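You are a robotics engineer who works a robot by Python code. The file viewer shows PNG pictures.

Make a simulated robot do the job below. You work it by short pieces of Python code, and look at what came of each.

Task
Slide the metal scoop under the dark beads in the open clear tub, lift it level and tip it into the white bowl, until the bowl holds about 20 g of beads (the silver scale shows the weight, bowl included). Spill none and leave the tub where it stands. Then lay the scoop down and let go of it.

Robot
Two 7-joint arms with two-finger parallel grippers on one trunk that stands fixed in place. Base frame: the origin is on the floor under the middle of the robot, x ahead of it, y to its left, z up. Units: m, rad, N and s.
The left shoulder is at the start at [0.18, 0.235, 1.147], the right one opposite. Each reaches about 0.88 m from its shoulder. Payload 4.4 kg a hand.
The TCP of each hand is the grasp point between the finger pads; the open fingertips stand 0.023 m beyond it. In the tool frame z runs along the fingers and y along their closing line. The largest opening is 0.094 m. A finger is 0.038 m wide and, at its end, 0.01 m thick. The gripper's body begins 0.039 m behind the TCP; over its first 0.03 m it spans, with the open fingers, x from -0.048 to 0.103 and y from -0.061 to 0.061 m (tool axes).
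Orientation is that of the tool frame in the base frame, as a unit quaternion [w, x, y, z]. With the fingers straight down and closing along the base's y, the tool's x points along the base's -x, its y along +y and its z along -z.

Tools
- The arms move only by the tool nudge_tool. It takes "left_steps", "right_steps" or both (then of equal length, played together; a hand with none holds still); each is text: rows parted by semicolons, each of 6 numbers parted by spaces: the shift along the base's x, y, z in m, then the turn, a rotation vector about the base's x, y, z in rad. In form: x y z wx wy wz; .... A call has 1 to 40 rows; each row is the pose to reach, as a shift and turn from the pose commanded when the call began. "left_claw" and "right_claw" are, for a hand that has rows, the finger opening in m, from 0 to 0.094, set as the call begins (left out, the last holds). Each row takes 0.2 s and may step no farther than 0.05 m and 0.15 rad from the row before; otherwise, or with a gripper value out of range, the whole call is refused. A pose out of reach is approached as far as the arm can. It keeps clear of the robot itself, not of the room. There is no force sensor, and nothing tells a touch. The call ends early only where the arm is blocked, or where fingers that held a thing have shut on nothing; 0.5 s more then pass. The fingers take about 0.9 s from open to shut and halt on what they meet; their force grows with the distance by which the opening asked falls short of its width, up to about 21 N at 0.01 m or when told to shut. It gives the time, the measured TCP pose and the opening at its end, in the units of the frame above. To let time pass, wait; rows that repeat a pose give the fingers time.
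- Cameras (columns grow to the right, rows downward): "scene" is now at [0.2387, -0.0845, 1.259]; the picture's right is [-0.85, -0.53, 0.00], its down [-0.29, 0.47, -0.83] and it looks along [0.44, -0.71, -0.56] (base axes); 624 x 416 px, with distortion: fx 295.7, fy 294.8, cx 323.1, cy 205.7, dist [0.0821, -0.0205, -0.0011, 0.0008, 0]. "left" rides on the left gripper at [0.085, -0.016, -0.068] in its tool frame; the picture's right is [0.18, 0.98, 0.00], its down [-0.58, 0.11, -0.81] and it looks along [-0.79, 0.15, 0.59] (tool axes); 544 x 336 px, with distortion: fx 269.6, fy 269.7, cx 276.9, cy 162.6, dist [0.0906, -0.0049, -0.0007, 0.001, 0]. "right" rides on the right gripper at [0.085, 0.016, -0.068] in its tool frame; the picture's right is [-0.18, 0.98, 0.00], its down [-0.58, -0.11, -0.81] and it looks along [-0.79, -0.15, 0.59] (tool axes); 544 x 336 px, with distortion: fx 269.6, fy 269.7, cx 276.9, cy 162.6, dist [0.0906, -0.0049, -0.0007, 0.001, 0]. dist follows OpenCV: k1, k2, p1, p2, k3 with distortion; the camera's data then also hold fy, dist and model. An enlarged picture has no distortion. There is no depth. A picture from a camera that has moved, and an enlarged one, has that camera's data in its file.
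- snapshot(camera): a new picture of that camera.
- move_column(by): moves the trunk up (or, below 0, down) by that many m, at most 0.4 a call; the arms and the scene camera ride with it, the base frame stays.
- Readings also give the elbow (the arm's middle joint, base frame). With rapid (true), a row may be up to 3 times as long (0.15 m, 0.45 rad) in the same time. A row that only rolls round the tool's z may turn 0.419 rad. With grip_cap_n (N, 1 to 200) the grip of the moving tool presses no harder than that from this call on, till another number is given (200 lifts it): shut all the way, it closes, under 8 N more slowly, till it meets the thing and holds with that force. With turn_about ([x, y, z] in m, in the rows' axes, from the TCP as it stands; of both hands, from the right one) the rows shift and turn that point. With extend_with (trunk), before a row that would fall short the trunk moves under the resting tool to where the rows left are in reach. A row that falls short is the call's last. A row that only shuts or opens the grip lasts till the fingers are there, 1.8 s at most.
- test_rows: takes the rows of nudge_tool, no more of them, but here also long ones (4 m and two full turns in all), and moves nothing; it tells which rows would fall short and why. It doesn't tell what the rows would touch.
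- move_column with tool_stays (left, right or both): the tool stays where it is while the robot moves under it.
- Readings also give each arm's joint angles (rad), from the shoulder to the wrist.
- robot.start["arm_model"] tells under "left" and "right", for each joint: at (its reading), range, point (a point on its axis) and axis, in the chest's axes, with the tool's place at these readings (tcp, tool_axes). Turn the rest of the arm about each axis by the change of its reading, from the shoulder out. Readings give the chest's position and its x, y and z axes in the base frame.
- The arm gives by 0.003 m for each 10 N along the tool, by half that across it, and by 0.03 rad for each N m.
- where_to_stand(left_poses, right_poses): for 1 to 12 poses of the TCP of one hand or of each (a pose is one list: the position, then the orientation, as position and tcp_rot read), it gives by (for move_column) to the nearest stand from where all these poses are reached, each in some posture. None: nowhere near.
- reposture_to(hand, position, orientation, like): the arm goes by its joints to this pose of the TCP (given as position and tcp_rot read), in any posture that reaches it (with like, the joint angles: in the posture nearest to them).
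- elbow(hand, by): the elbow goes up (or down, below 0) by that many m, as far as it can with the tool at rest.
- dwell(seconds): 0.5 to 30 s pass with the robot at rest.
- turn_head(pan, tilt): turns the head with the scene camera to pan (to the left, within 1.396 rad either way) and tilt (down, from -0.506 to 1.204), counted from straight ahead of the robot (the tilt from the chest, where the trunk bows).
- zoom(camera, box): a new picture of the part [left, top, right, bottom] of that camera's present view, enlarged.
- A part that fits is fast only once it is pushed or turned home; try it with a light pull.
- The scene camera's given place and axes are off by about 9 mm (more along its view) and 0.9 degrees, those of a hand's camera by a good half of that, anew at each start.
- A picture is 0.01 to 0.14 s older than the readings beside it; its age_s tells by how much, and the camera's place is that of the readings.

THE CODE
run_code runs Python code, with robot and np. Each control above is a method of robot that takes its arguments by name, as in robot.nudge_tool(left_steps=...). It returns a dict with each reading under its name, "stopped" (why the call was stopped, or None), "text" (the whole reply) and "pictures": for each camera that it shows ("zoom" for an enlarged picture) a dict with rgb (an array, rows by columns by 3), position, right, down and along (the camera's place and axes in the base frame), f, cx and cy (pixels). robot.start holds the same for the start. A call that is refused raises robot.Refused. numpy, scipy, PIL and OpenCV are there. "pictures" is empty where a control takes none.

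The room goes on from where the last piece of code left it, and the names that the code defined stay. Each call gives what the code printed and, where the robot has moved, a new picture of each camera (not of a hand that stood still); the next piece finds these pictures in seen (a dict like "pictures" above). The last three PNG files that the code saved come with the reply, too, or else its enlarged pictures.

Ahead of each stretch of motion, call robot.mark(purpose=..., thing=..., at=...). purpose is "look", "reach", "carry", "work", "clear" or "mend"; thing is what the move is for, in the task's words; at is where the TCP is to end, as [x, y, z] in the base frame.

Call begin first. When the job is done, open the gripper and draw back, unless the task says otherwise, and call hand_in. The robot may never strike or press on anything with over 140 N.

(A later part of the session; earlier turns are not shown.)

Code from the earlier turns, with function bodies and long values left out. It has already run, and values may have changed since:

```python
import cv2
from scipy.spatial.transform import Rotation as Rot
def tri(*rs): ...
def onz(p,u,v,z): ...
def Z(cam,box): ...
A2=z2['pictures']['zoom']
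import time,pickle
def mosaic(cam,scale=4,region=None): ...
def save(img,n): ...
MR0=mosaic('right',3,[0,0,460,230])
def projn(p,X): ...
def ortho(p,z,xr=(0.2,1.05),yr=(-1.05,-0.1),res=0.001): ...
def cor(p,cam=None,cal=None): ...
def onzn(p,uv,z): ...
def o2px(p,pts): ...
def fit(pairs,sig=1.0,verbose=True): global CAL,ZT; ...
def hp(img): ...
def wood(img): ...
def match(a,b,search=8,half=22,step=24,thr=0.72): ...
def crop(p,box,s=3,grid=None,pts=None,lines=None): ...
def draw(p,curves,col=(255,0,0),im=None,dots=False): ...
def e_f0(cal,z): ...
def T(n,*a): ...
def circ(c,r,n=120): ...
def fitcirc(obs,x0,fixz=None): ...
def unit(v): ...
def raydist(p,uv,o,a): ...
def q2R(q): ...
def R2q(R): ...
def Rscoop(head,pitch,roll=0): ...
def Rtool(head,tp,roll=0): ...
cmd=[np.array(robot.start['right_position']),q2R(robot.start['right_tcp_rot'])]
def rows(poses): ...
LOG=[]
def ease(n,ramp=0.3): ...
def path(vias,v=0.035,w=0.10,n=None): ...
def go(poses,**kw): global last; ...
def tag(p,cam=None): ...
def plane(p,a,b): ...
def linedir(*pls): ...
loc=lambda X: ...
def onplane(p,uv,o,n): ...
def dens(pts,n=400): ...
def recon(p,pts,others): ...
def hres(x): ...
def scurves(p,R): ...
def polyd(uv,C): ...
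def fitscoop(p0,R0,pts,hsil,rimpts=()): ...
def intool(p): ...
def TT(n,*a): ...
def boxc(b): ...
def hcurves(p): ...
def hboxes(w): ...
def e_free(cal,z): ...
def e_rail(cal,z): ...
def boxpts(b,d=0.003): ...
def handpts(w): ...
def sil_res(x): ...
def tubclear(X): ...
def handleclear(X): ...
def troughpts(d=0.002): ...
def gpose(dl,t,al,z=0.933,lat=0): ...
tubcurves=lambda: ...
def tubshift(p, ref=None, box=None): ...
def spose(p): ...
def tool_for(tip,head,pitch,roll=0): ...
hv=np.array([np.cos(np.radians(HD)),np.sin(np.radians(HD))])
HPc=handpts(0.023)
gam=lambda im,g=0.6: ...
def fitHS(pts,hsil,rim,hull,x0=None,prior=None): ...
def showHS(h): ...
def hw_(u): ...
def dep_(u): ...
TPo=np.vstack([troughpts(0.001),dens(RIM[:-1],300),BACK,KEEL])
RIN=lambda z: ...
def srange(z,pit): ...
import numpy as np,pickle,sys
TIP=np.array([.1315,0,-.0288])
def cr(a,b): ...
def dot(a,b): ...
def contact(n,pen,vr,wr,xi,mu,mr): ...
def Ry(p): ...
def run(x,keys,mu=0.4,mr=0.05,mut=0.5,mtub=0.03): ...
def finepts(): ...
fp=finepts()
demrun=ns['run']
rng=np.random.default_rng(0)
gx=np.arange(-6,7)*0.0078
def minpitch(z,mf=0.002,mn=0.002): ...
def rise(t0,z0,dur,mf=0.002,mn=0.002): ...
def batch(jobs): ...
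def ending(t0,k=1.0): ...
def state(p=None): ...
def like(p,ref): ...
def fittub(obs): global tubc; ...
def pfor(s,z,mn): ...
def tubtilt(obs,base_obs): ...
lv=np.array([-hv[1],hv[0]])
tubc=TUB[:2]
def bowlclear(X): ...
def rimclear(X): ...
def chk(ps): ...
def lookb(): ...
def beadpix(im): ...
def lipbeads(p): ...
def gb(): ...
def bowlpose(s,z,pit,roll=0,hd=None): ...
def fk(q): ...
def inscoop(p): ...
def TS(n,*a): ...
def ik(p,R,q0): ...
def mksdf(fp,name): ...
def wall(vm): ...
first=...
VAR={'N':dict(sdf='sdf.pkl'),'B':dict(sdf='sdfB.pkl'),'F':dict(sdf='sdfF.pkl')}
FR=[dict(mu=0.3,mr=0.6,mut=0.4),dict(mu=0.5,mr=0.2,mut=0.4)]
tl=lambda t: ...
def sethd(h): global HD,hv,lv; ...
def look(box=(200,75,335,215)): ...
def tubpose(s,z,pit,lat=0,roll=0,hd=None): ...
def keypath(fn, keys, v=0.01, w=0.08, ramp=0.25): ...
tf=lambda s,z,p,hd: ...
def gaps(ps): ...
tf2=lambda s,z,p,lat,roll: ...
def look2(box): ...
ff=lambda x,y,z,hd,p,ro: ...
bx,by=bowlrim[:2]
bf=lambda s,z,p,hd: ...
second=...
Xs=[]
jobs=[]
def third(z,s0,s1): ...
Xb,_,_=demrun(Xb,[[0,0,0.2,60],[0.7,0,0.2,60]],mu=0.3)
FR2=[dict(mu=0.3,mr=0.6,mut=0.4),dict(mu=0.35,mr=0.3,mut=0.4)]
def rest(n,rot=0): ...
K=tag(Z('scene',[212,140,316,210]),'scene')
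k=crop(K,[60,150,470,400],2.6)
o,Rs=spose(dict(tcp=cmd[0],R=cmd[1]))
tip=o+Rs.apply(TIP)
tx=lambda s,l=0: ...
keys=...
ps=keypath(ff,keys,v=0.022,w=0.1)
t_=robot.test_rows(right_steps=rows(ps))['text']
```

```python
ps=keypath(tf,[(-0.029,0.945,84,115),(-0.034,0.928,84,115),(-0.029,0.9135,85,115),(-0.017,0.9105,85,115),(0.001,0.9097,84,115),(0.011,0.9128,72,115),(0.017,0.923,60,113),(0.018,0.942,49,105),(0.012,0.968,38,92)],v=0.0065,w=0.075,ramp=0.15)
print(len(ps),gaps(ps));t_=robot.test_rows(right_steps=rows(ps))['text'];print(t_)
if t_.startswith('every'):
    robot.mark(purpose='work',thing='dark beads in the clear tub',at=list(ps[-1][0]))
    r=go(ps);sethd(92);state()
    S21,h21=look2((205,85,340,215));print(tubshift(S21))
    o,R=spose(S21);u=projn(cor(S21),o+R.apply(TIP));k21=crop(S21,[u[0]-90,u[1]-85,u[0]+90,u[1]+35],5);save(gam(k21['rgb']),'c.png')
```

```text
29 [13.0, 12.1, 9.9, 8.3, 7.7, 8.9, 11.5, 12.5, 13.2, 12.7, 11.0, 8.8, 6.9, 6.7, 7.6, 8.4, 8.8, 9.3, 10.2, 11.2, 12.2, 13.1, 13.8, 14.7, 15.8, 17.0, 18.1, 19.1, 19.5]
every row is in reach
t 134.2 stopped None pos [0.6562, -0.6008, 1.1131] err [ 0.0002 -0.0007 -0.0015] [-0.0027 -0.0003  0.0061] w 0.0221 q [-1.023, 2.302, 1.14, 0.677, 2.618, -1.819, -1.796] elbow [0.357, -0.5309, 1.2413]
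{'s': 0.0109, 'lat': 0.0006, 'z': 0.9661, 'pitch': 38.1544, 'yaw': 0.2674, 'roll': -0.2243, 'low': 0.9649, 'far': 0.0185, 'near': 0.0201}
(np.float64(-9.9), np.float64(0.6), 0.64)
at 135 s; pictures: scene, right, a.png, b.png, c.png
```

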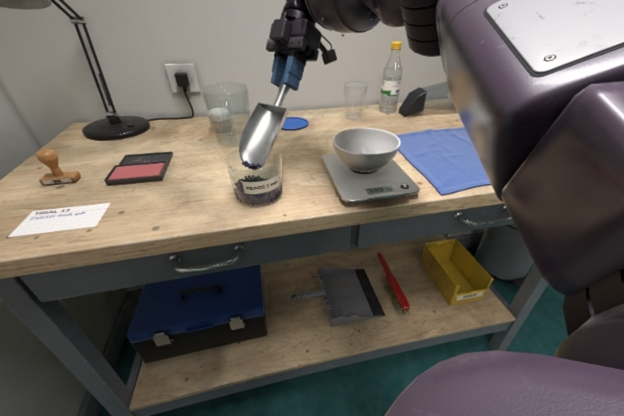

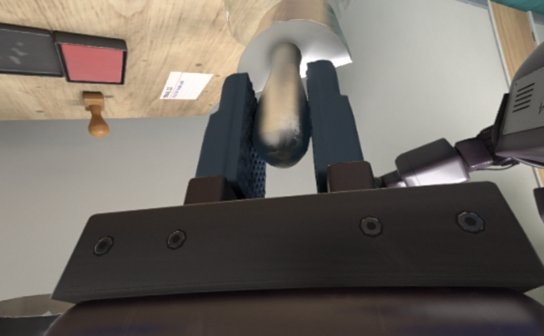

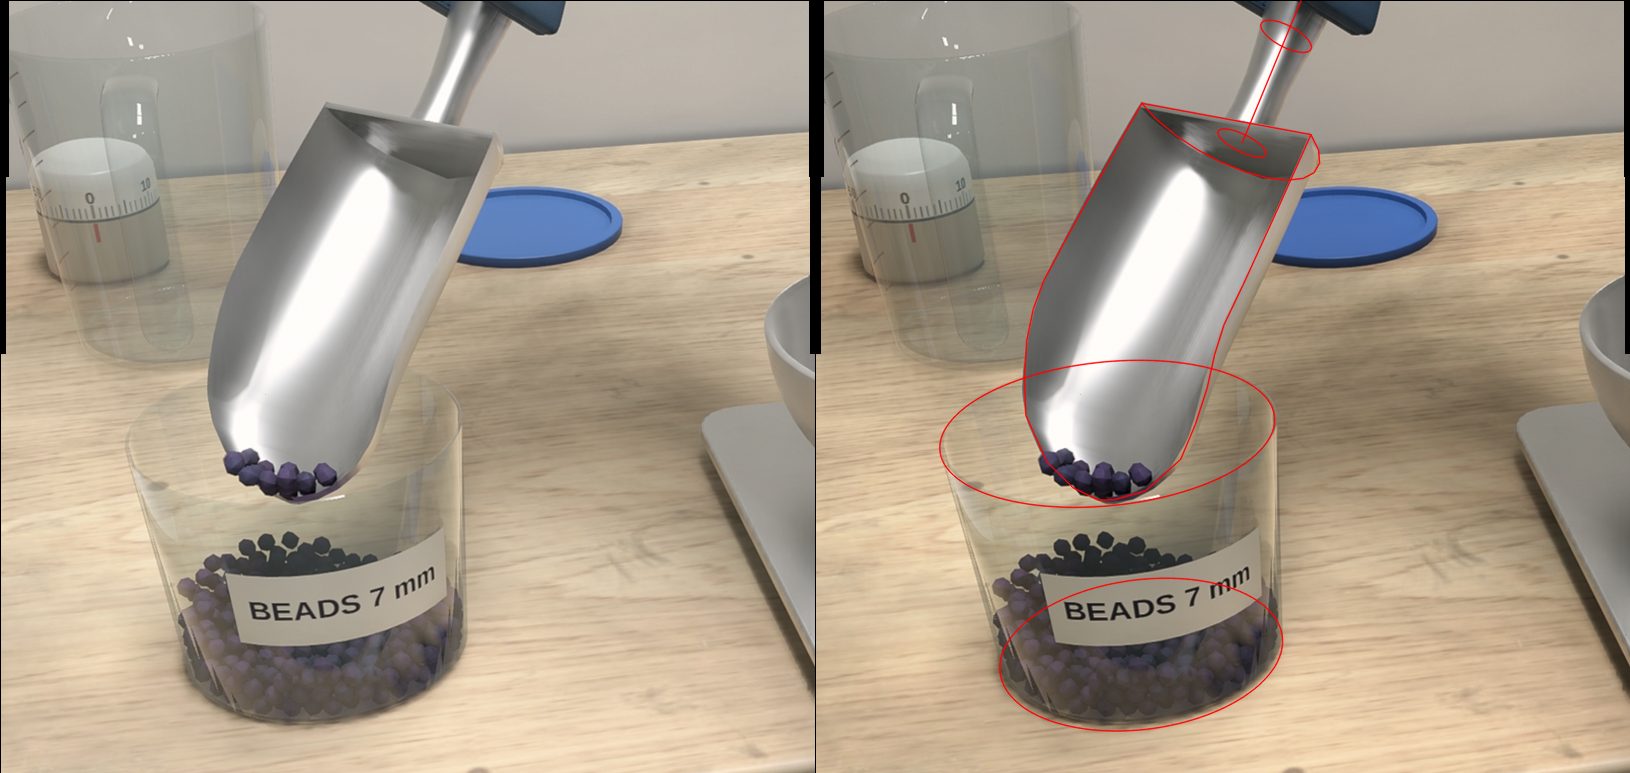

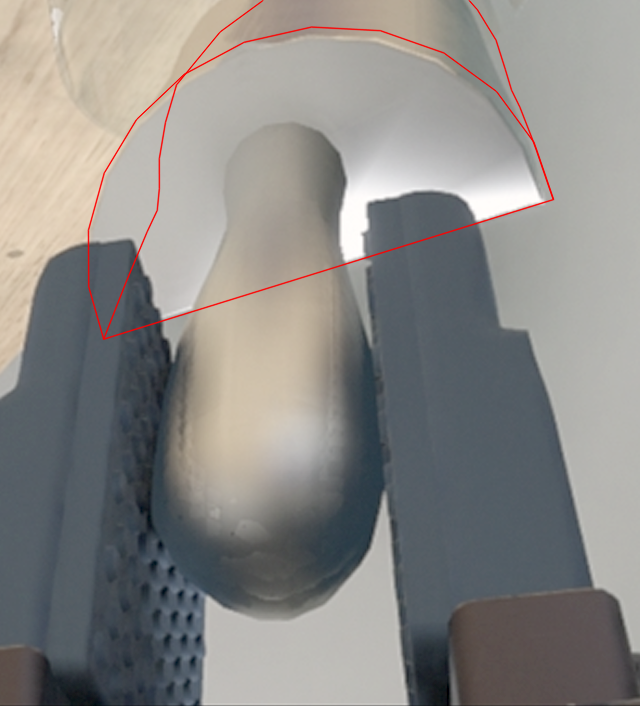

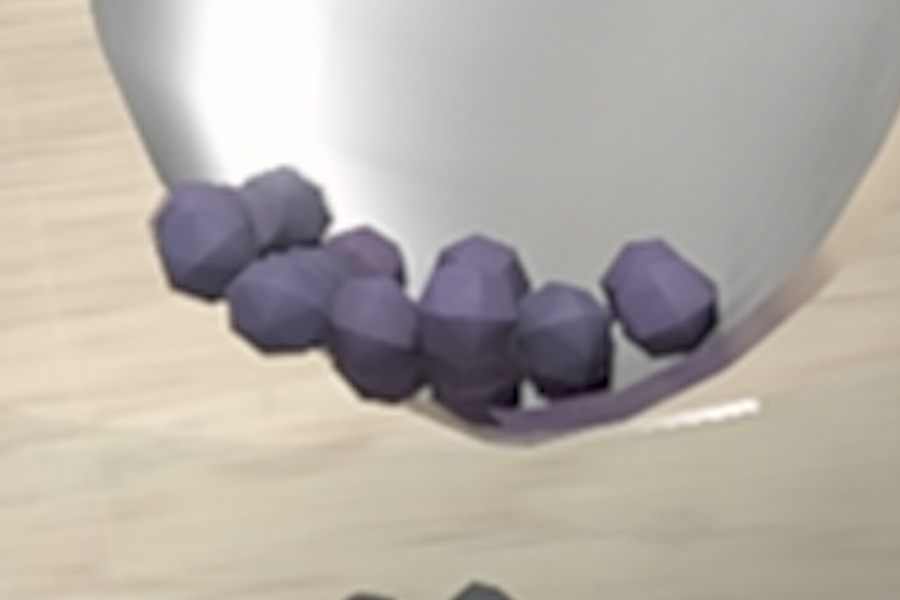

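```python
tf3=lambda s,z,p,hd,ro:tubpose(s,z,p,roll=ro,hd=hd)
ps=keypath(tf3,[(0.012,0.968,38,92,0),(0.010,1.005,27,68,3),(0.008,1.045,8,30,7)],v=0.012,w=0.075)
print(len(ps),gaps(ps));chk(ps[::4]+ps[-1:]);t_=robot.test_rows(right_steps=rows(ps))['text'];print(t_)
if t_.startswith('every') and min(bowlclear(p+R.apply(HPc)) for p,R in ps)>0.015:
    robot.mark(purpose='carry',thing='dark beads in the metal scoop',at=list(ps[-1][0]))
    r=go(ps);sethd(30);state()
    S22,h22=look2((215,70,365,212));print(tubshift(S22))
```

```text
21 [19.8, 21.8, 24.9, 29.1, 38.7, None, None, None, None, None, None, None, None, None, None, None, None, None, None, None, None]
[ 0.6548 -0.6008  1.115 ] [ 0.6509 -0.4604  0.9689] [91. 38.  0.] rim 0.116 hand-bowl 0.125 tub -0.020 hand-tub 0.124 low 0.968
[ 0.6301 -0.6117  1.1204] [ 0.6529 -0.4615  0.9864] [81. 33.  1.] rim 0.110 hand-bowl 0.115 tub -0.003 hand-tub 0.134 low 0.985
[ 0.5908 -0.6169  1.122 ] [ 0.6551 -0.4632  1.0067] [67. 26.  3.] rim 0.102 hand-bowl 0.099 tub 0.017 hand-tub 0.144 low 1.005
[ 0.5488 -0.6087  1.1179] [ 0.6567 -0.4652  1.024 ] [52. 19.  5.] rim 0.096 hand-bowl 0.081 tub 0.034 hand-tub 0.148 low 1.022
[ 0.5097 -0.5863  1.1089] [ 0.6578 -0.4673  1.0386] [38. 12.  6.] rim 0.095 hand-bowl 0.063 tub 0.048 hand-tub 0.149 low 1.036
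[ 0.4917 -0.5689  1.1018] [ 0.6581 -0.4683  1.045 ] [30.  8.  7.] rim 0.095 hand-bowl 0.072 tub 0.054 hand-tub 0.147 low 1.030
[ 0.4917 -0.5689  1.1018] [ 0.6581 -0.4683  1.045 ] [30.  8.  7.] rim 0.095 hand-bowl 0.072 tub 0.054 hand-tub 0.147 low 1.030
every row is in reach
t 139.7 stopped None pos [0.4925, -0.5698, 1.1008] err [ 0.0008 -0.0009 -0.001 ] [ 0.0004 -0.0005  0.0032] w 0.0219 q [-0.674, 1.306, 1.124, 1.892, 2.424, -0.846, -0.644] elbow [0.0311, -0.602, 1.1365]
{'s': 0.0083, 'lat': -0.0005, 'z': 1.0441, 'pitch': 7.9652, 'yaw': 0.1822, 'roll': 6.9776, 'low': 1.0409}
(np.float64(-9.9), np.float64(0.6), 0.61)
at 140 s; pictures: scene, right, a.png, b.png
```

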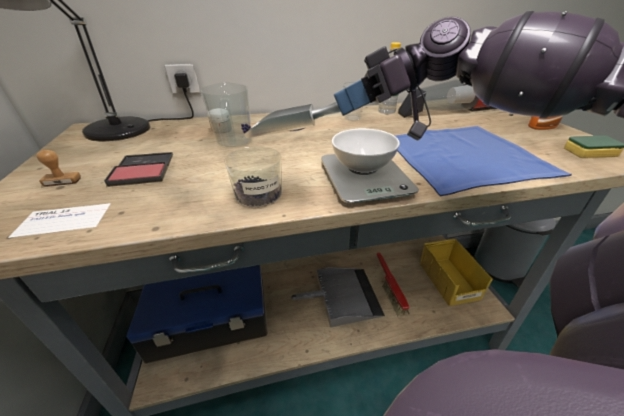

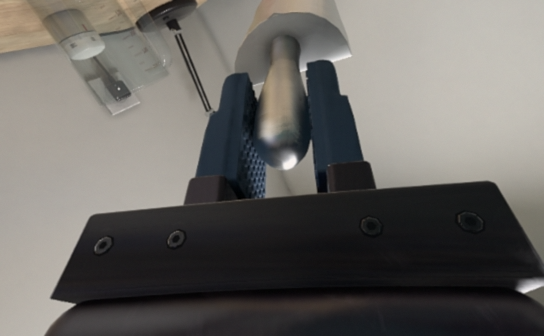

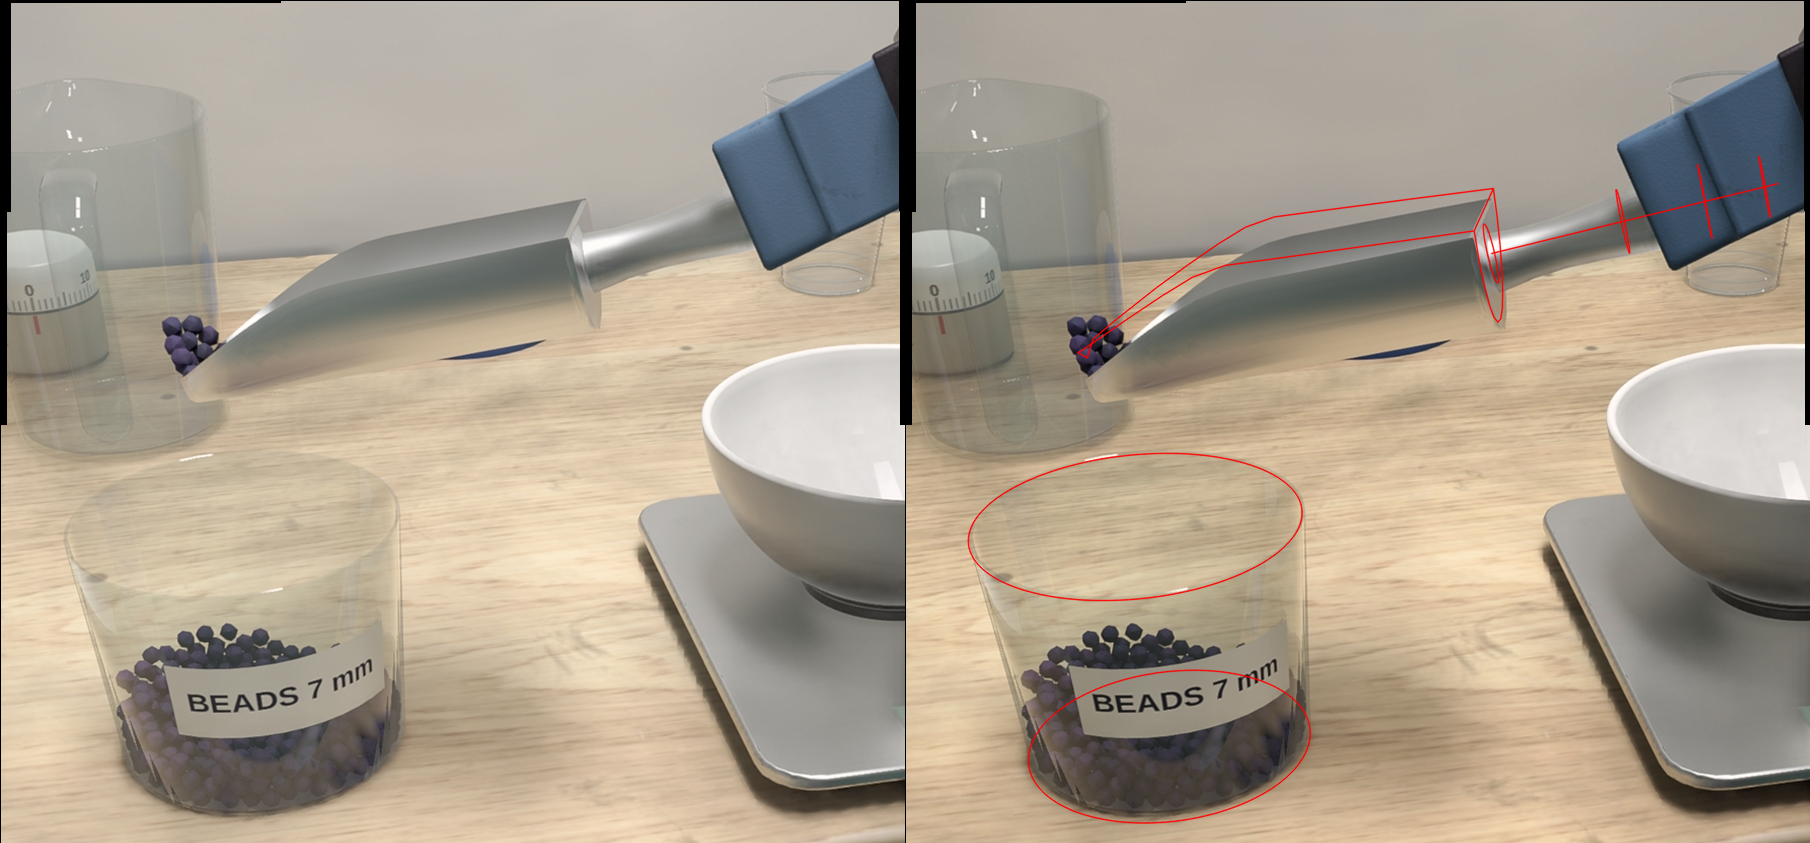

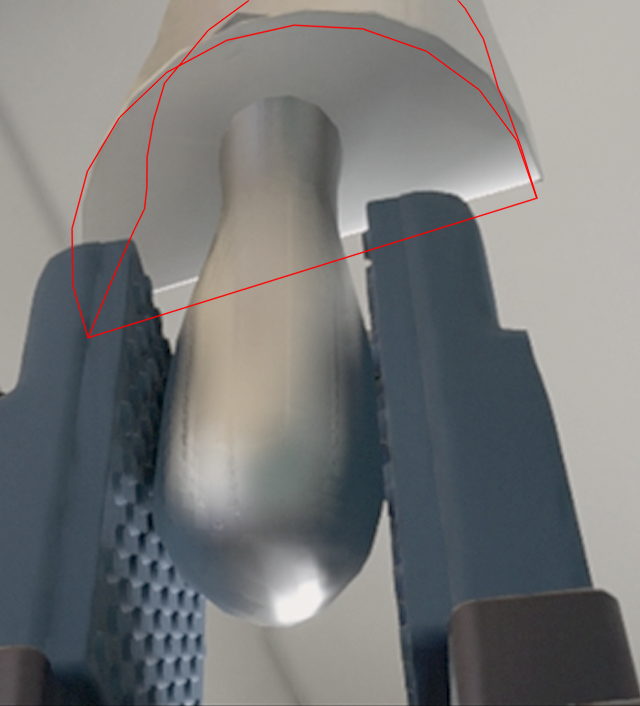

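```python
HS=fitHS([(S22,'BL',(568,236)),(S22,'BR',(587,198)),(h22,'BL',(542,181)),(h22,'hb',(281,156))],[(S22,[(640,224),(715,198),(640,276),(745,254)]),(h22,[(158,470),(188,330),(383,470),(366,340)])],[(h22,[(175,287)])],
 [(S22,[(480,219),(375,240),(320,265),(181,377),(200,402),(445,359),(545,339),(600,328)])])
showHS(HS);state()
o,Rs=spose(dict(tcp=cmd[0],R=cmd[1]));tip=o+Rs.apply(TIP);e=Rs.as_euler('ZYX',degrees=True);print(tip,e)
keys=[(*tip,*e),(tip[0]-0.02,tip[1]-0.028,1.041,e[0],11.5,8),(bx+0.012,by+0.018,1.042,30,14,8),(bx,by,1.005,37,26,5),(bx-0.003,by-0.004,0.972,52,46,1)]
ps=keypath(ff,keys,v=0.015,w=0.07);print(len(ps));chk(ps[::3])
t_=robot.test_rows(right_steps=rows(ps))['text'];print(t_)
if t_.startswith('every') and min(bowlclear(p+R.apply(HPc)) for p,R in ps)>0.015:
    robot.mark(purpose='carry',thing='dark beads in the metal scoop',at=list(ps[-1][0]))
    r=go(ps)
    S23,h23=look2((315,70,460,205))
```

```text
[ 0.2  1.  -0.2  1.1  0.8 -0.4  0.   0.5 -0.9 -1.7  0.2  0.3 -0.5 -0.7  0.2 -0.   0.2  0.5 -0.1  0.4  0.4  1.7 -0.1 -0.7  0.   0.6]
sd [0.0002 0.0003 0.0003 0.0059 0.003  0.0068]
as at grasp: euler [-48.5886  34.2582  -7.3544] tool yaw -49.71482330322259 TCP in scoop [-0.0696 -0.0015  0.0004]
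{'s': 0.0062, 'lat': 0.0046, 'z': 1.036, 'pitch': 10.5089, 'yaw': 1.1364, 'roll': 8.2411, 'low': 1.0331}
[ 0.6537 -0.4649  1.0369] [30.9718 10.5418  8.4493]
33
[ 0.4909 -0.57    1.1021] [ 0.6529 -0.466   1.0371] [31. 11.  8.] rim 0.093 hand-bowl 0.073 tub 0.046 hand-tub 0.148 low 1.030
[ 0.4801 -0.5854  1.1071] [ 0.6416 -0.4819  1.04  ] [31. 11.  8.] rim 0.087 hand-bowl 0.078 tub 0.049 hand-tub 0.166 low 1.036
[ 0.4582 -0.6155  1.1107] [ 0.6191 -0.5126  1.0413] [31. 12.  8.] rim 0.077 hand-bowl 0.090 tub 0.051 hand-tub 0.199 low 1.039
[ 0.4286 -0.6536  1.1124] [ 0.5894 -0.5516  1.0416] [31. 12.  8.] rim 0.066 hand-bowl 0.094 tub 0.070 hand-tub 0.240 low 1.039
[ 0.3982 -0.6916  1.1136] [ 0.5593 -0.5906  1.0418] [30. 13.  8.] rim 0.055 hand-bowl 0.097 tub 0.109 hand-tub 0.282 low 1.039
[ 0.3716 -0.7251  1.1152] [ 0.5327 -0.6252  1.042 ] [30. 13.  8.] rim 0.056 hand-bowl 0.111 tub 0.148 hand-tub 0.320 low 1.039
[ 0.3534 -0.75    1.1181] [ 0.5137 -0.651   1.042 ] [30. 14.  8.] rim 0.071 hand-bowl 0.130 tub 0.177 hand-tub 0.348 low 1.040
[ 0.3602 -0.7712  1.1182] [ 0.5024 -0.668   1.0161] [34. 22.  6.] rim 0.051 hand-bowl 0.137 tub 0.190 hand-tub 0.355 low 1.014
[ 0.3835 -0.7772  1.1232] [ 0.4991 -0.6727  0.9928] [41. 32.  4.] rim 0.037 hand-bowl 0.135 tub 0.193 hand-tub 0.345 low 0.991
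[ 0.4069 -0.7753  1.1296] [ 0.4978 -0.6744  0.9784] [47. 40.  2.] rim 0.032 hand-bowl 0.133 tub 0.196 hand-tub 0.332 low 0.977
[ 0.4227 -0.7708  1.1354] [ 0.4975 -0.6748  0.9727] [51. 45.  1.] rim 0.033 hand-bowl 0.133 tub 0.198 hand-tub 0.322 low 0.972
every row is in reach
t 151.0 stopped None pos [0.4256, -0.7697, 1.1366] err [-0.0003 -0.0001 -0.0003] [ 0.0007 -0.0005 -0.0052] w 0.022 q [-0.789, 1.611, 1.278, 1.065, 2.166, -1.74, -1.271] elbow [0.1208, -0.612, 1.208]
at 151 s; pictures: scene, right, a.png, b.png
```

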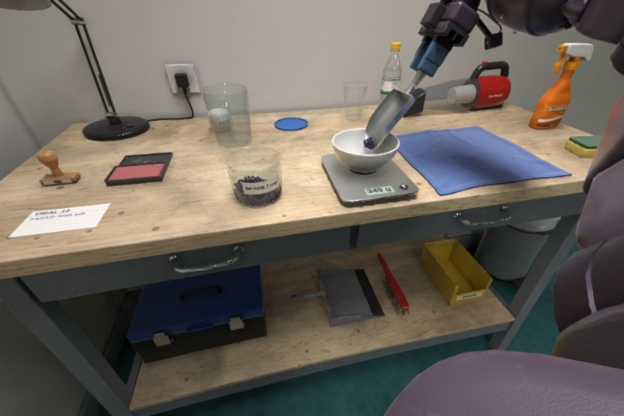

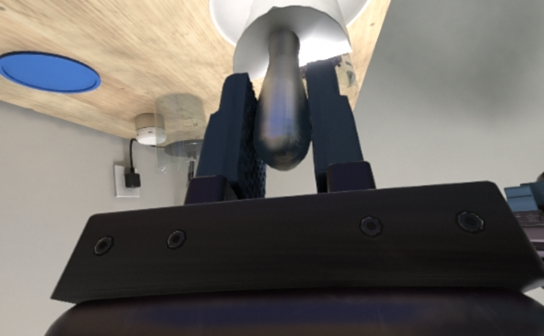

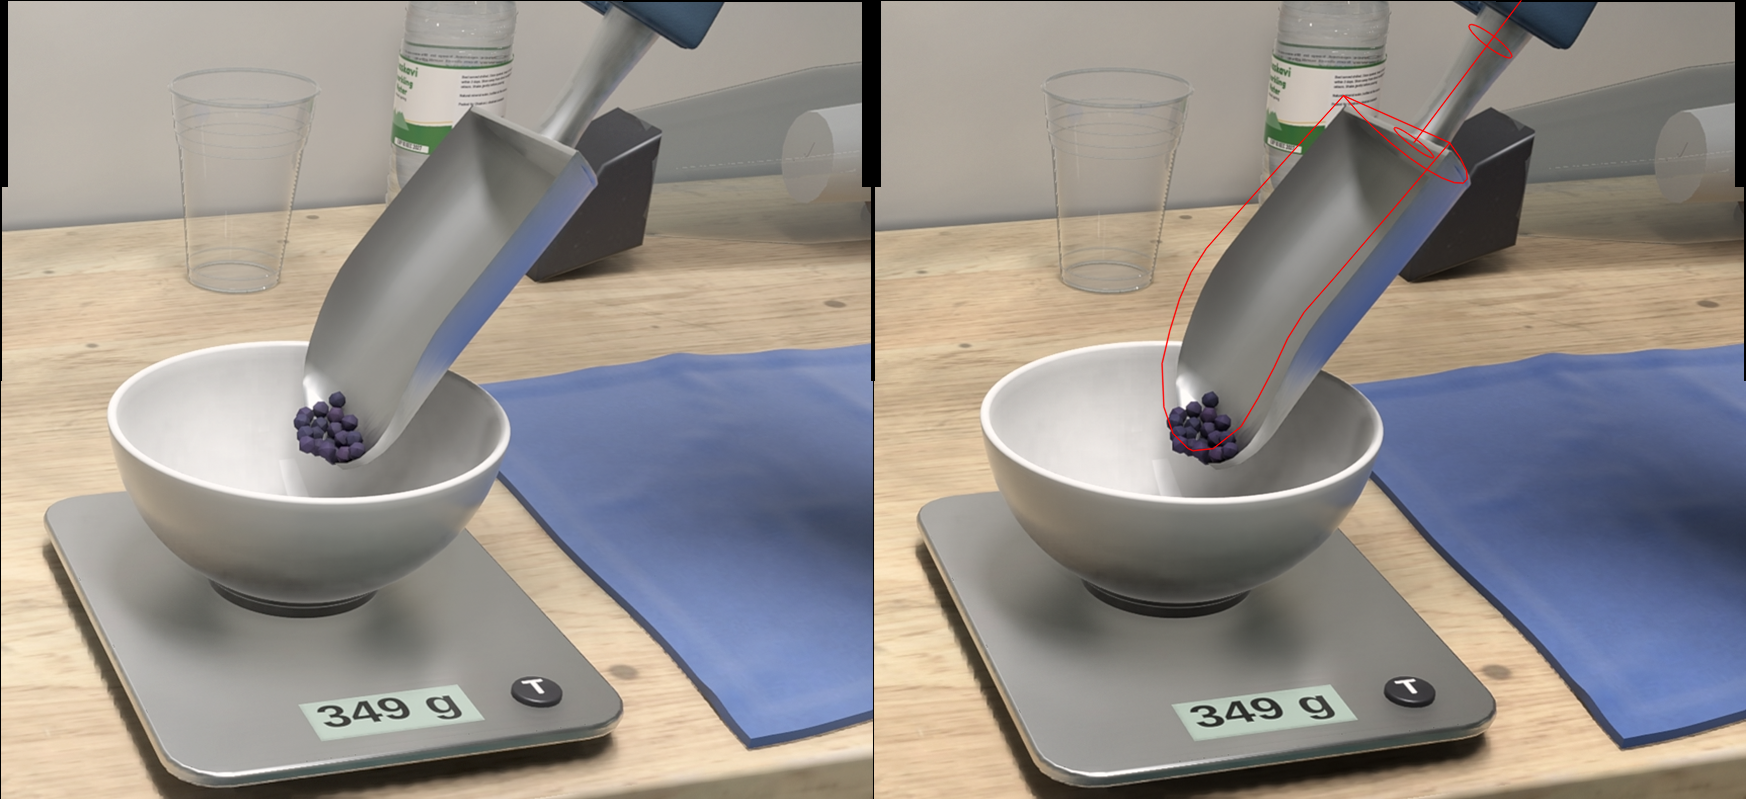

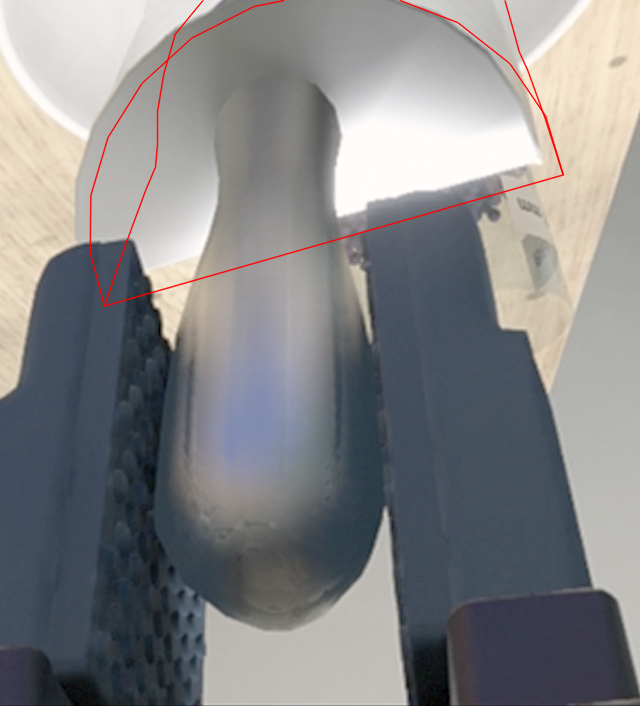

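```python
k23=crop(S23,[260,370,420,480],5);save(gam(k23['rgb']),'b.png')
HS=fitHS([(S23,'BL',(582,150)),(S23,'BR',(471,104)),(h23,'BL',(541,163)),(h23,'hb',(278,133))],[(h23,[(158,470),(186,330),(384,470),(366,340)])],[(h23,[(175,262)])],
 [(S23,[(400,194),(343,266),(318,312),(303,380),(350,469),(385,450),(450,368),(530,268),(597,184)])])
showHS(HS)
o,Rs=spose(dict(tcp=cmd[0],R=cmd[1]));print(o+Rs.apply(TIP),Rs.as_euler('ZYX',degrees=True))
ps=keypath(bf,[(-0.008,0.968,48,52),(-0.008,0.968,66,70),(-0.010,0.972,82,84)],v=0.015,w=0.07)
t_=robot.test_rows(right_steps=rows(ps))['text'];print(t_)
def gz():
    z=tag(Z('scene',[326,130,430,200]),'scene');return z
if t_.startswith('every'):
    robot.mark(purpose='work',thing='dark beads into the white bowl',at=list(ps[-1][0]))
    r=go(ps);time.sleep(0.5);z=gz();save(cv2.resize(gam(z['rgb']),None,fx=2.2,fy=2.2,interpolation=cv2.INTER_CUBIC),'a.png')
```

```text
[-1.5 -0.4  0.  -0.1  1.2 -1.3  0.4  0.1  0.2 -0.3  0.1 -0.4  0.4 -0.6 -0.7  0.6  0.7  0.7  0.4 -0.5 -0.2  0.  -1.1]
sd [0.0003 0.0003 0.0003 0.0058 0.0051 0.0077]
as at grasp: euler [-48.4572  37.927   -6.9118] tool yaw -49.71482330322259 TCP in scoop [-0.0707  0.0004 -0.0007]
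[ 0.4915 -0.6817  0.9647] [52.9805 49.6108  2.0918]
every row is in reach
t 154.5 stopped None pos [0.4992, -0.6808, 1.1746] err [ 0.0003  0.0003 -0.0015] [0.0068 0.0001 0.0038] w 0.022 q [-0.838, 1.768, 1.47, 1.386, 1.703, -1.854, -1.461] elbow [0.1775, -0.605, 1.2377]
at 155 s; pictures: scene, right, b.png, a.png
```

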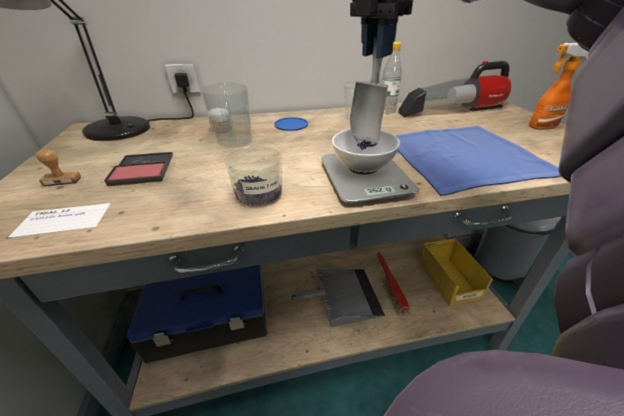

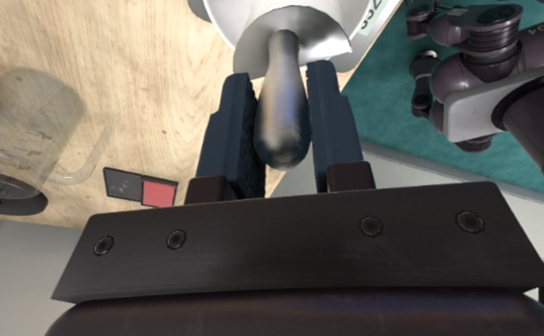

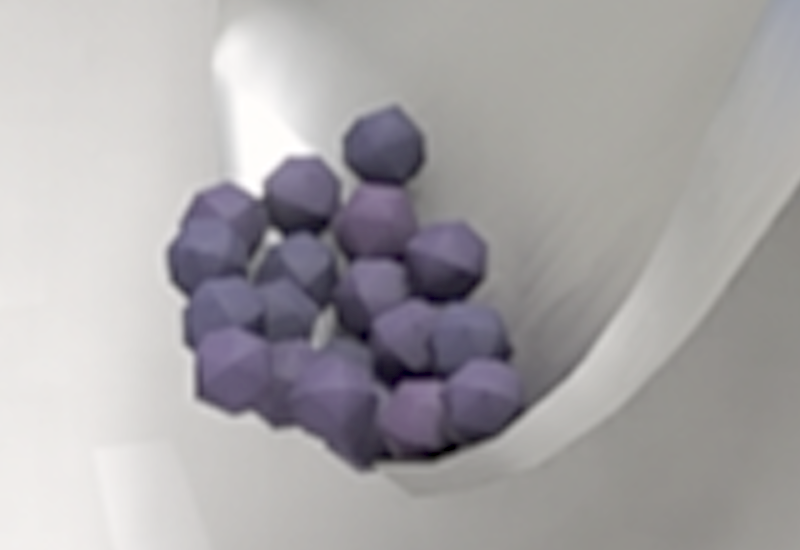

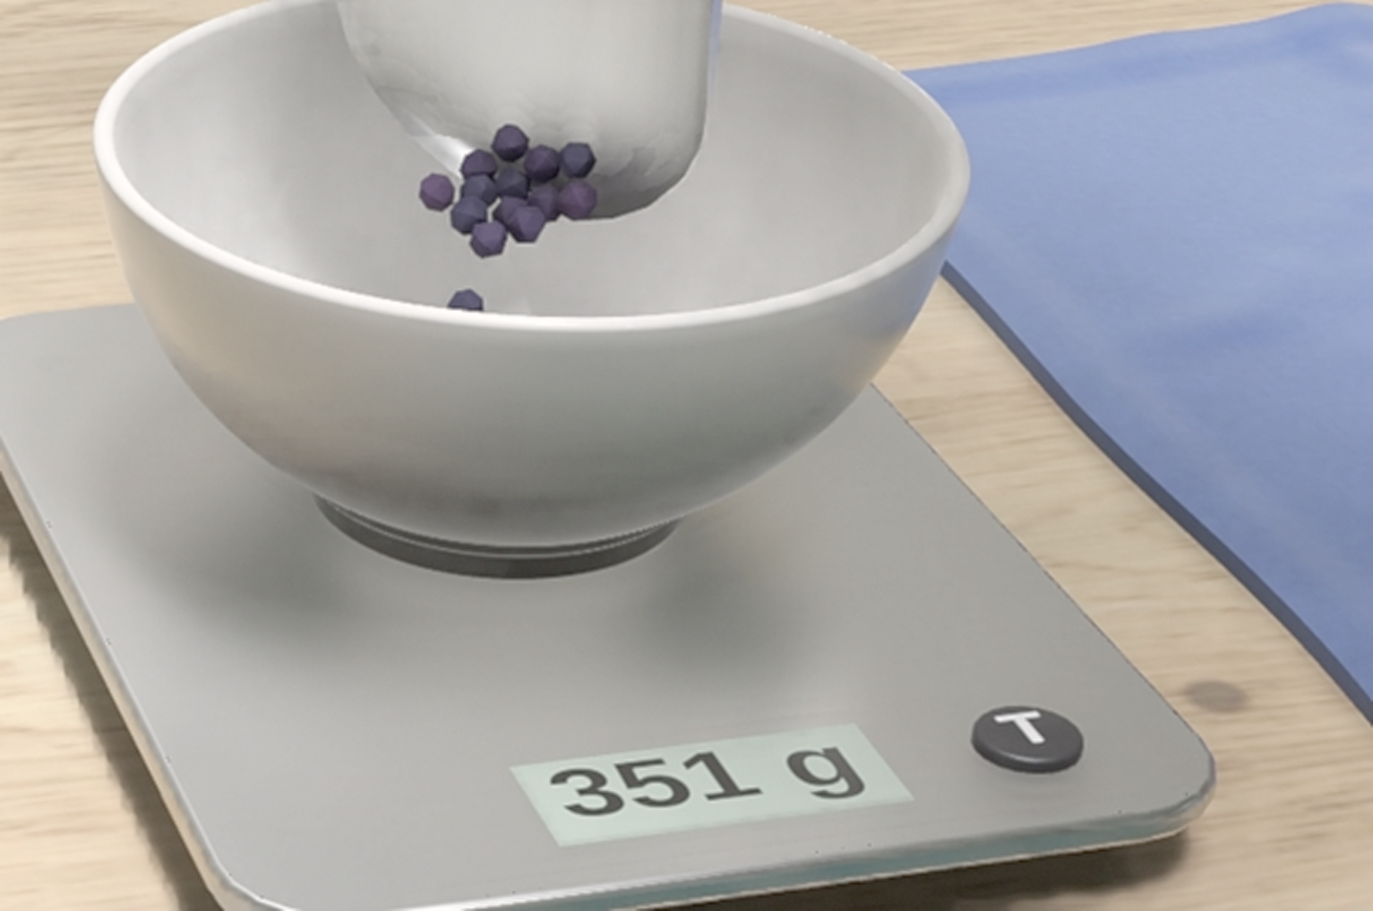

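```python
time.sleep(0.5);z=gz();save(cv2.resize(gam(z['rgb']),None,fx=2.2,fy=2.2,interpolation=cv2.INTER_CUBIC),'a.png')
```

```text
at 156 s; pictures: a.png
```

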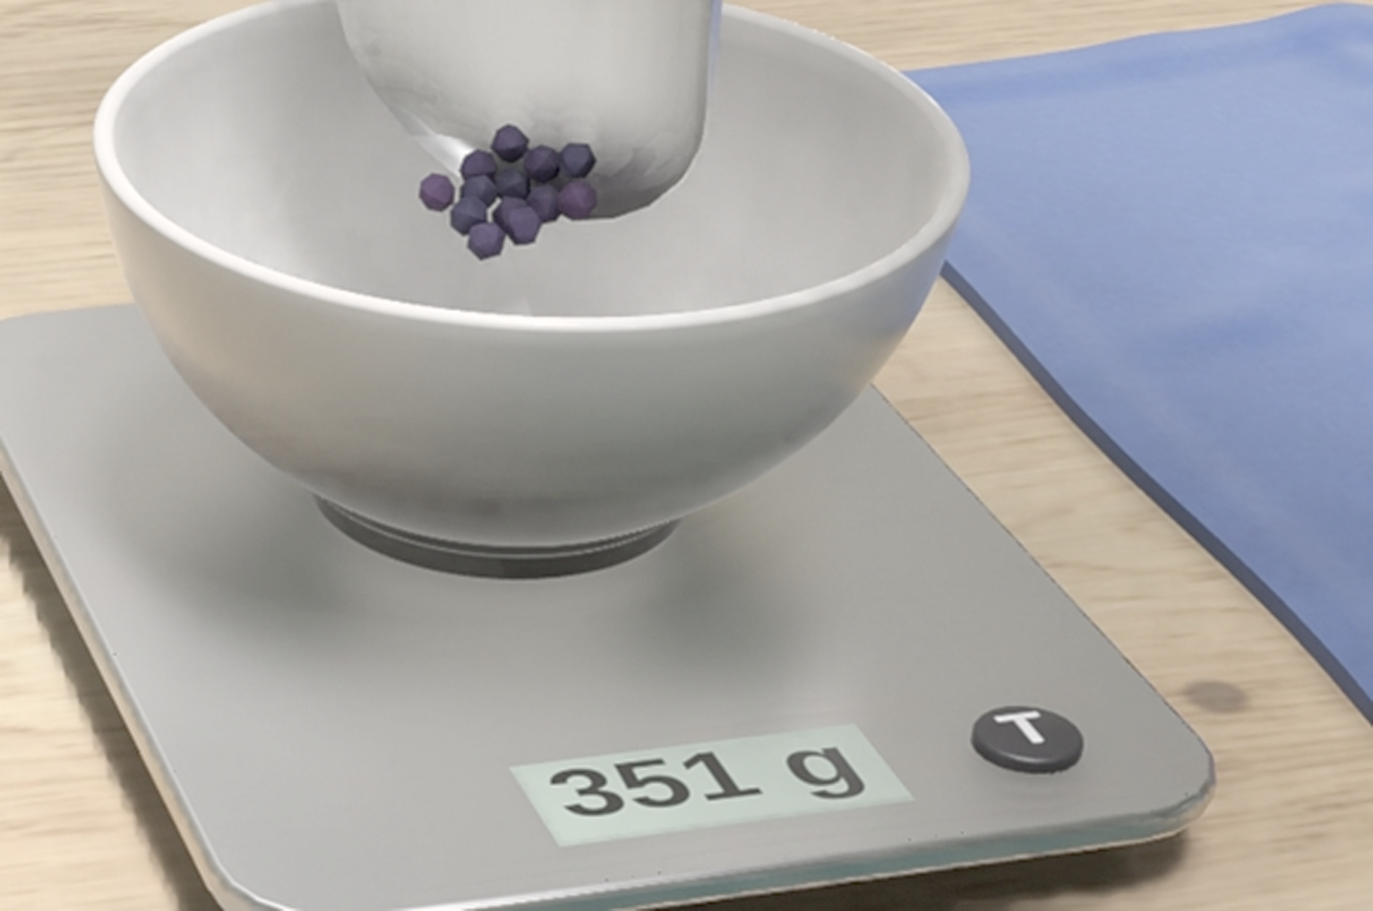

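```python
ps=keypath(bf,[(-0.010,0.972,82,84),(-0.011,0.972,86.5,86)],v=0.015,w=0.03)
robot.mark(purpose='work',thing='dark beads into the white bowl',at=list(ps[-1][0]))
r=go(ps);time.sleep(1.5);z=gz();save(cv2.resize(gam(z['rgb']),None,fx=2.2,fy=2.2,interpolation=cv2.INTER_CUBIC),'a.png')
```

```text
t 156.7 stopped None pos [0.5001, -0.6661, 1.1749] err [-0.0002  0.     -0.0006] [ 0.0045 -0.0001 -0.0014] w 0.022 q [-0.831, 1.761, 1.475, 1.473, 1.641, -1.852, -1.428] elbow [0.1734, -0.6063, 1.2362]
at 157 s; pictures: scene, right, a.png
```

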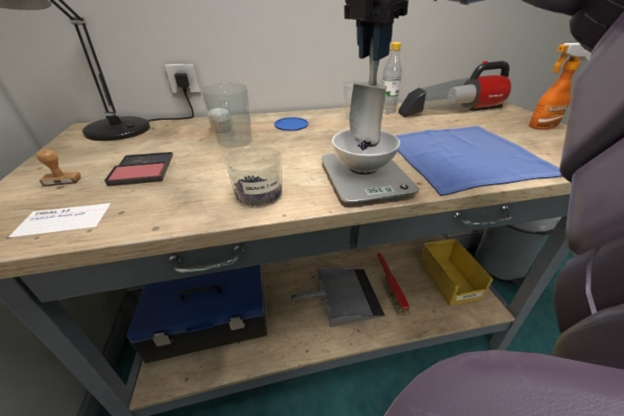

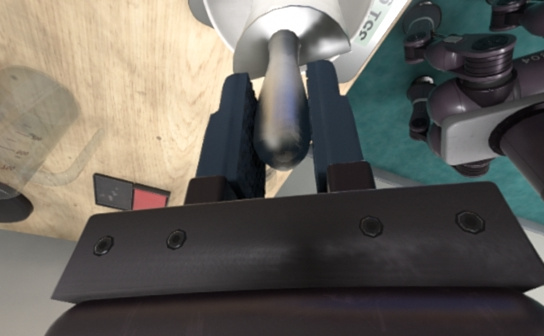

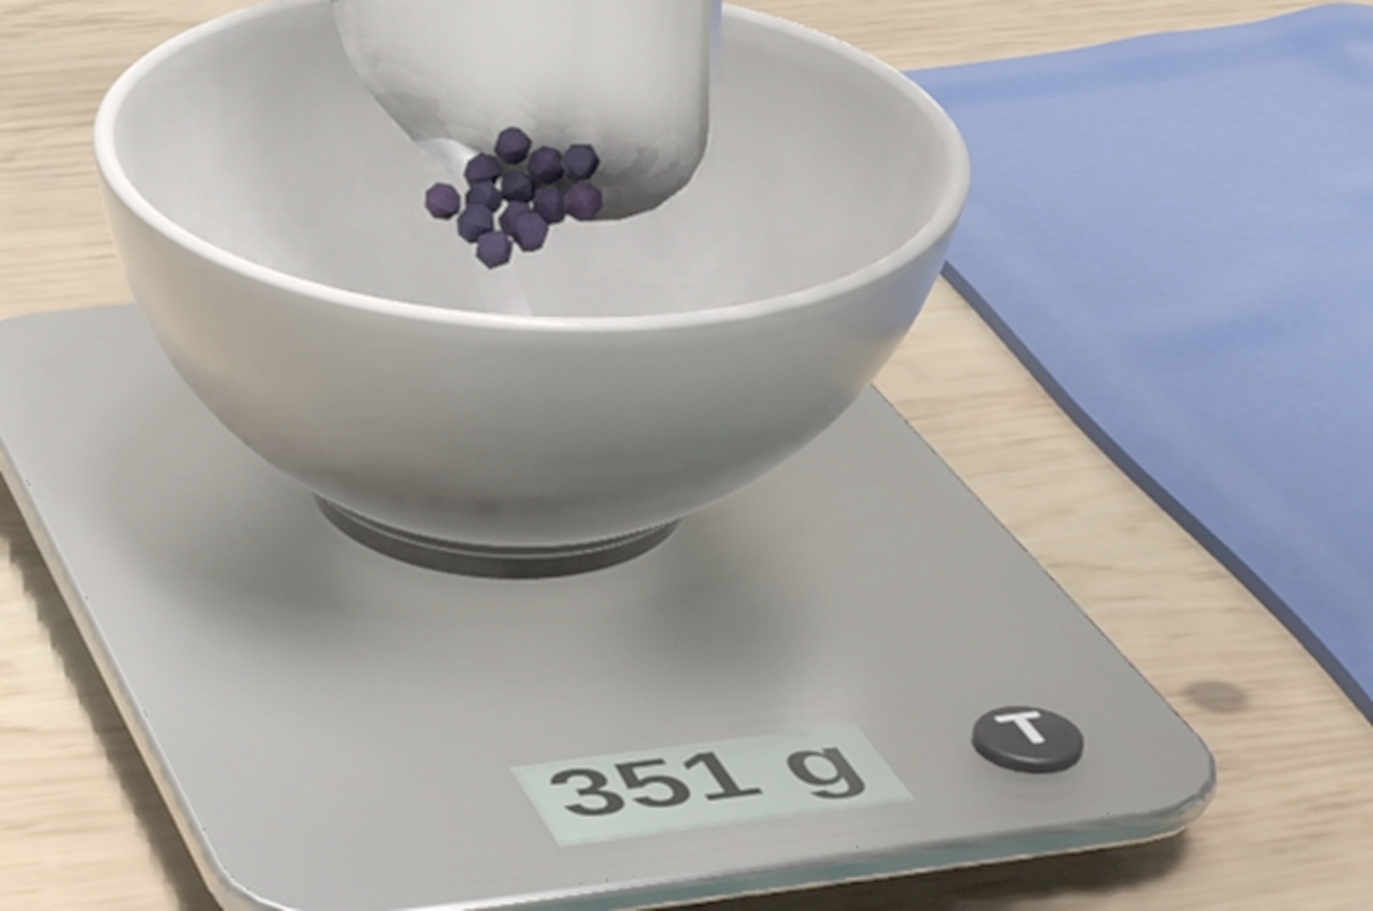

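```python
def pulse(peak,base=86.5):
    a=peak-base
    ps=[bf(-0.011,0.972,base+a*k,86+(base+a*k-86.5)*0.4) for k in (0.35,0.8,1.0,0.9,0.4,0.0)]
    robot.mark(purpose='work',thing='dark beads into the white bowl',at=list(ps[-1][0]))
    r=go(ps);time.sleep(1.5);z=gz();save(cv2.resize(gam(z['rgb']),None,fx=2.2,fy=2.2,interpolation=cv2.INTER_CUBIC),'a.png');return z
z=pulse(95.5)
```

```text
t 158.3 stopped None pos [0.5018, -0.6661, 1.174] err [ 0.0015  0.     -0.0015] [-0.0039  0.0007 -0.0014] w 0.0218 q [-0.806, 1.761, 1.456, 1.478, 1.628, -1.855, -1.428] elbow [0.1727, -0.6067, 1.2349]
at 158 s; pictures: scene, a.png
```

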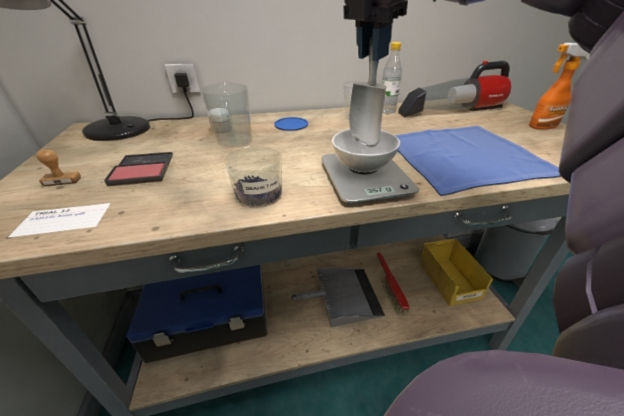

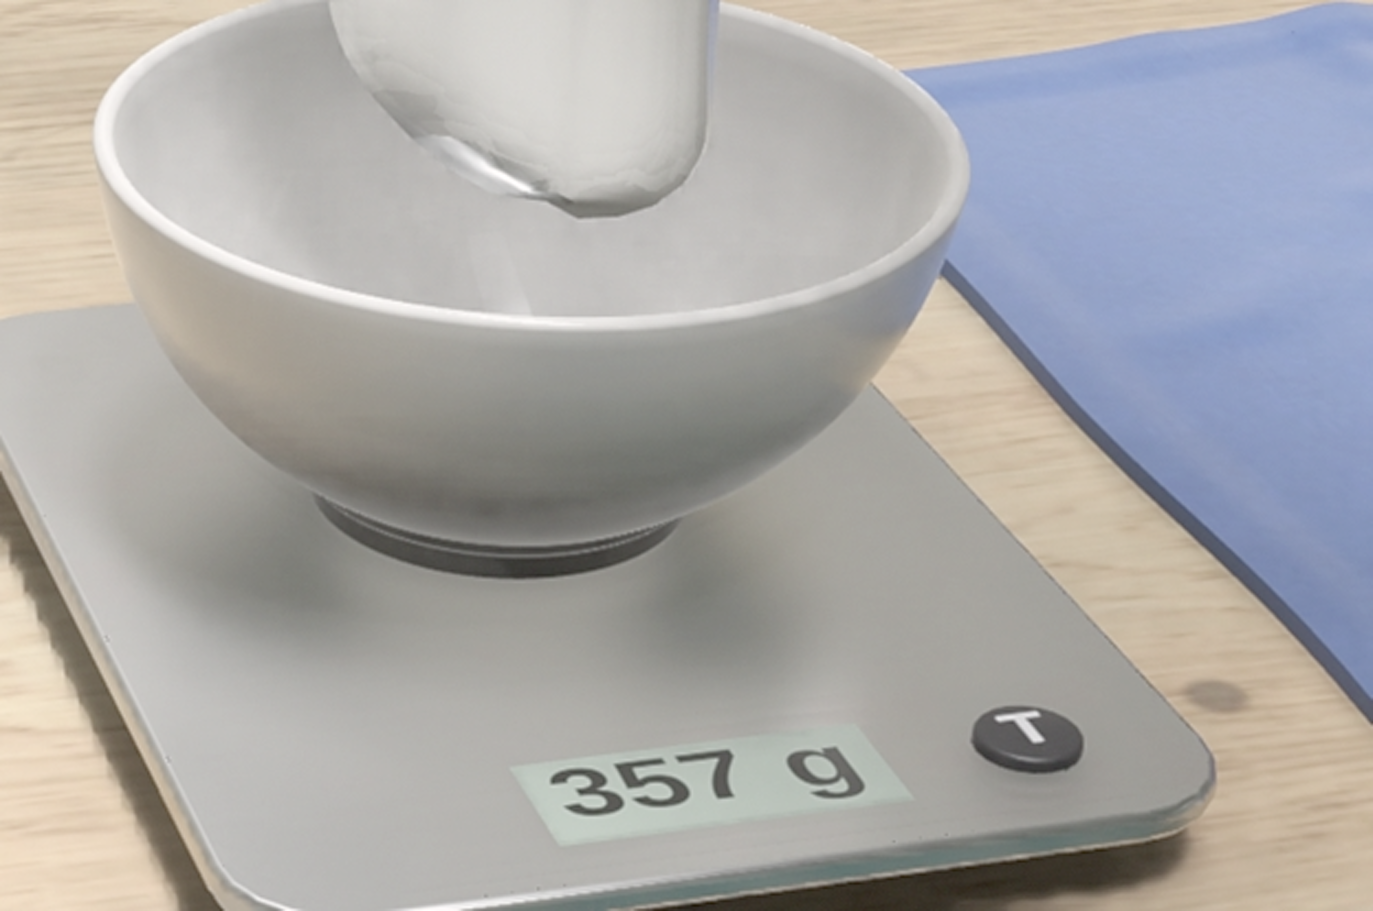

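```python
print([ (i,r_['t']) for i,r_ in enumerate(LOG)], [list(r_['pictures'].keys()) for r_ in LOG[-3:]])
m0=crop(MR0,[330,150,530,290],5);save(m0['rgb'],'a.png')
# outer profile from the first scene enlargement
c=cor(A2)
outl=dens([(147,112),(152,135),(163,162),(180,186),(200,207),(220,220),(245,231),(275,236),(305,234),(335,226),(360,212),(385,192),(405,167),(418,143),(426,118)],200)
poly=np.vstack([outl,[(426,20),(147,20)]]).astype(np.float32)
prof=[]
for zq in np.arange(0.918,0.986,0.004):
    rr=0
    for r_ in np.arange(0.005,0.08,0.0005):
        u=projn(c,circ([bx,by,zq],r_,60))
        d=np.array([cv2.pointPolygonTest(poly,(float(a),float(b)),True) for a,b in u])
        if np.sort(d)[3]>-1.0: rr=r_
    prof.append((zq,rr))
print(np.array(prof))
print(fitcirc([(A2,[(218,224),(230,235),(255,243),(285,245),(315,240),(333,230)])],[bx,by,0.92,0.03],0.918))
T('display',(A2,(343,310)),(MR0,(498,33)))
```

```text
[(0, 2.5), (1, 4.3), (2, 7.3), (3, 9.0), (4, 11.8), (5, 12.8), (6, 17.8), (7, 20.8), (8, 23.2), (9, 33.6), (10, 36.8), (11, 40.4), (12, 43.7), (13, 51.1), (14, 52.7), (15, 54.1), (16, 55.5), (17, 61.0), (18, 63.6), (19, 65.2), (20, 67.3), (21, 69.6), (22, 71.1), (23, 75.1), (24, 78.3), (25, 88.1), (26, 96.7), (27, 108.4), (28, 119.0), (29, 123.7), (30, 128.1), (31, 134.2), (32, 139.7), (33, 151.0), (34, 154.5), (35, 156.7), (36, 158.3)] [[], [], []]
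[[0.918  0.0235]
 [0.922  0.0305]
 [0.926  0.0375]
 [0.93   0.0435]
 [0.934  0.0485]
 [0.938  0.0525]
 [0.942  0.056 ]
 [0.946  0.0595]
 [0.95   0.0625]
 [0.954  0.065 ]
 [0.958  0.067 ]
 [0.962  0.069 ]
 [0.966  0.0705]
 [0.97   0.072 ]
 [0.974  0.073 ]
 [0.978  0.074 ]
 [0.982  0.0745]]
[ 0.5017 -0.6729  0.918   0.0353] 0.0007028863619455705
[ 0.5017 -0.6729  0.918   0.0353]
display [ 0.4254 -0.5956  0.9198] [0.0015, 0.0015]
at 158 s; pictures: a.png
```

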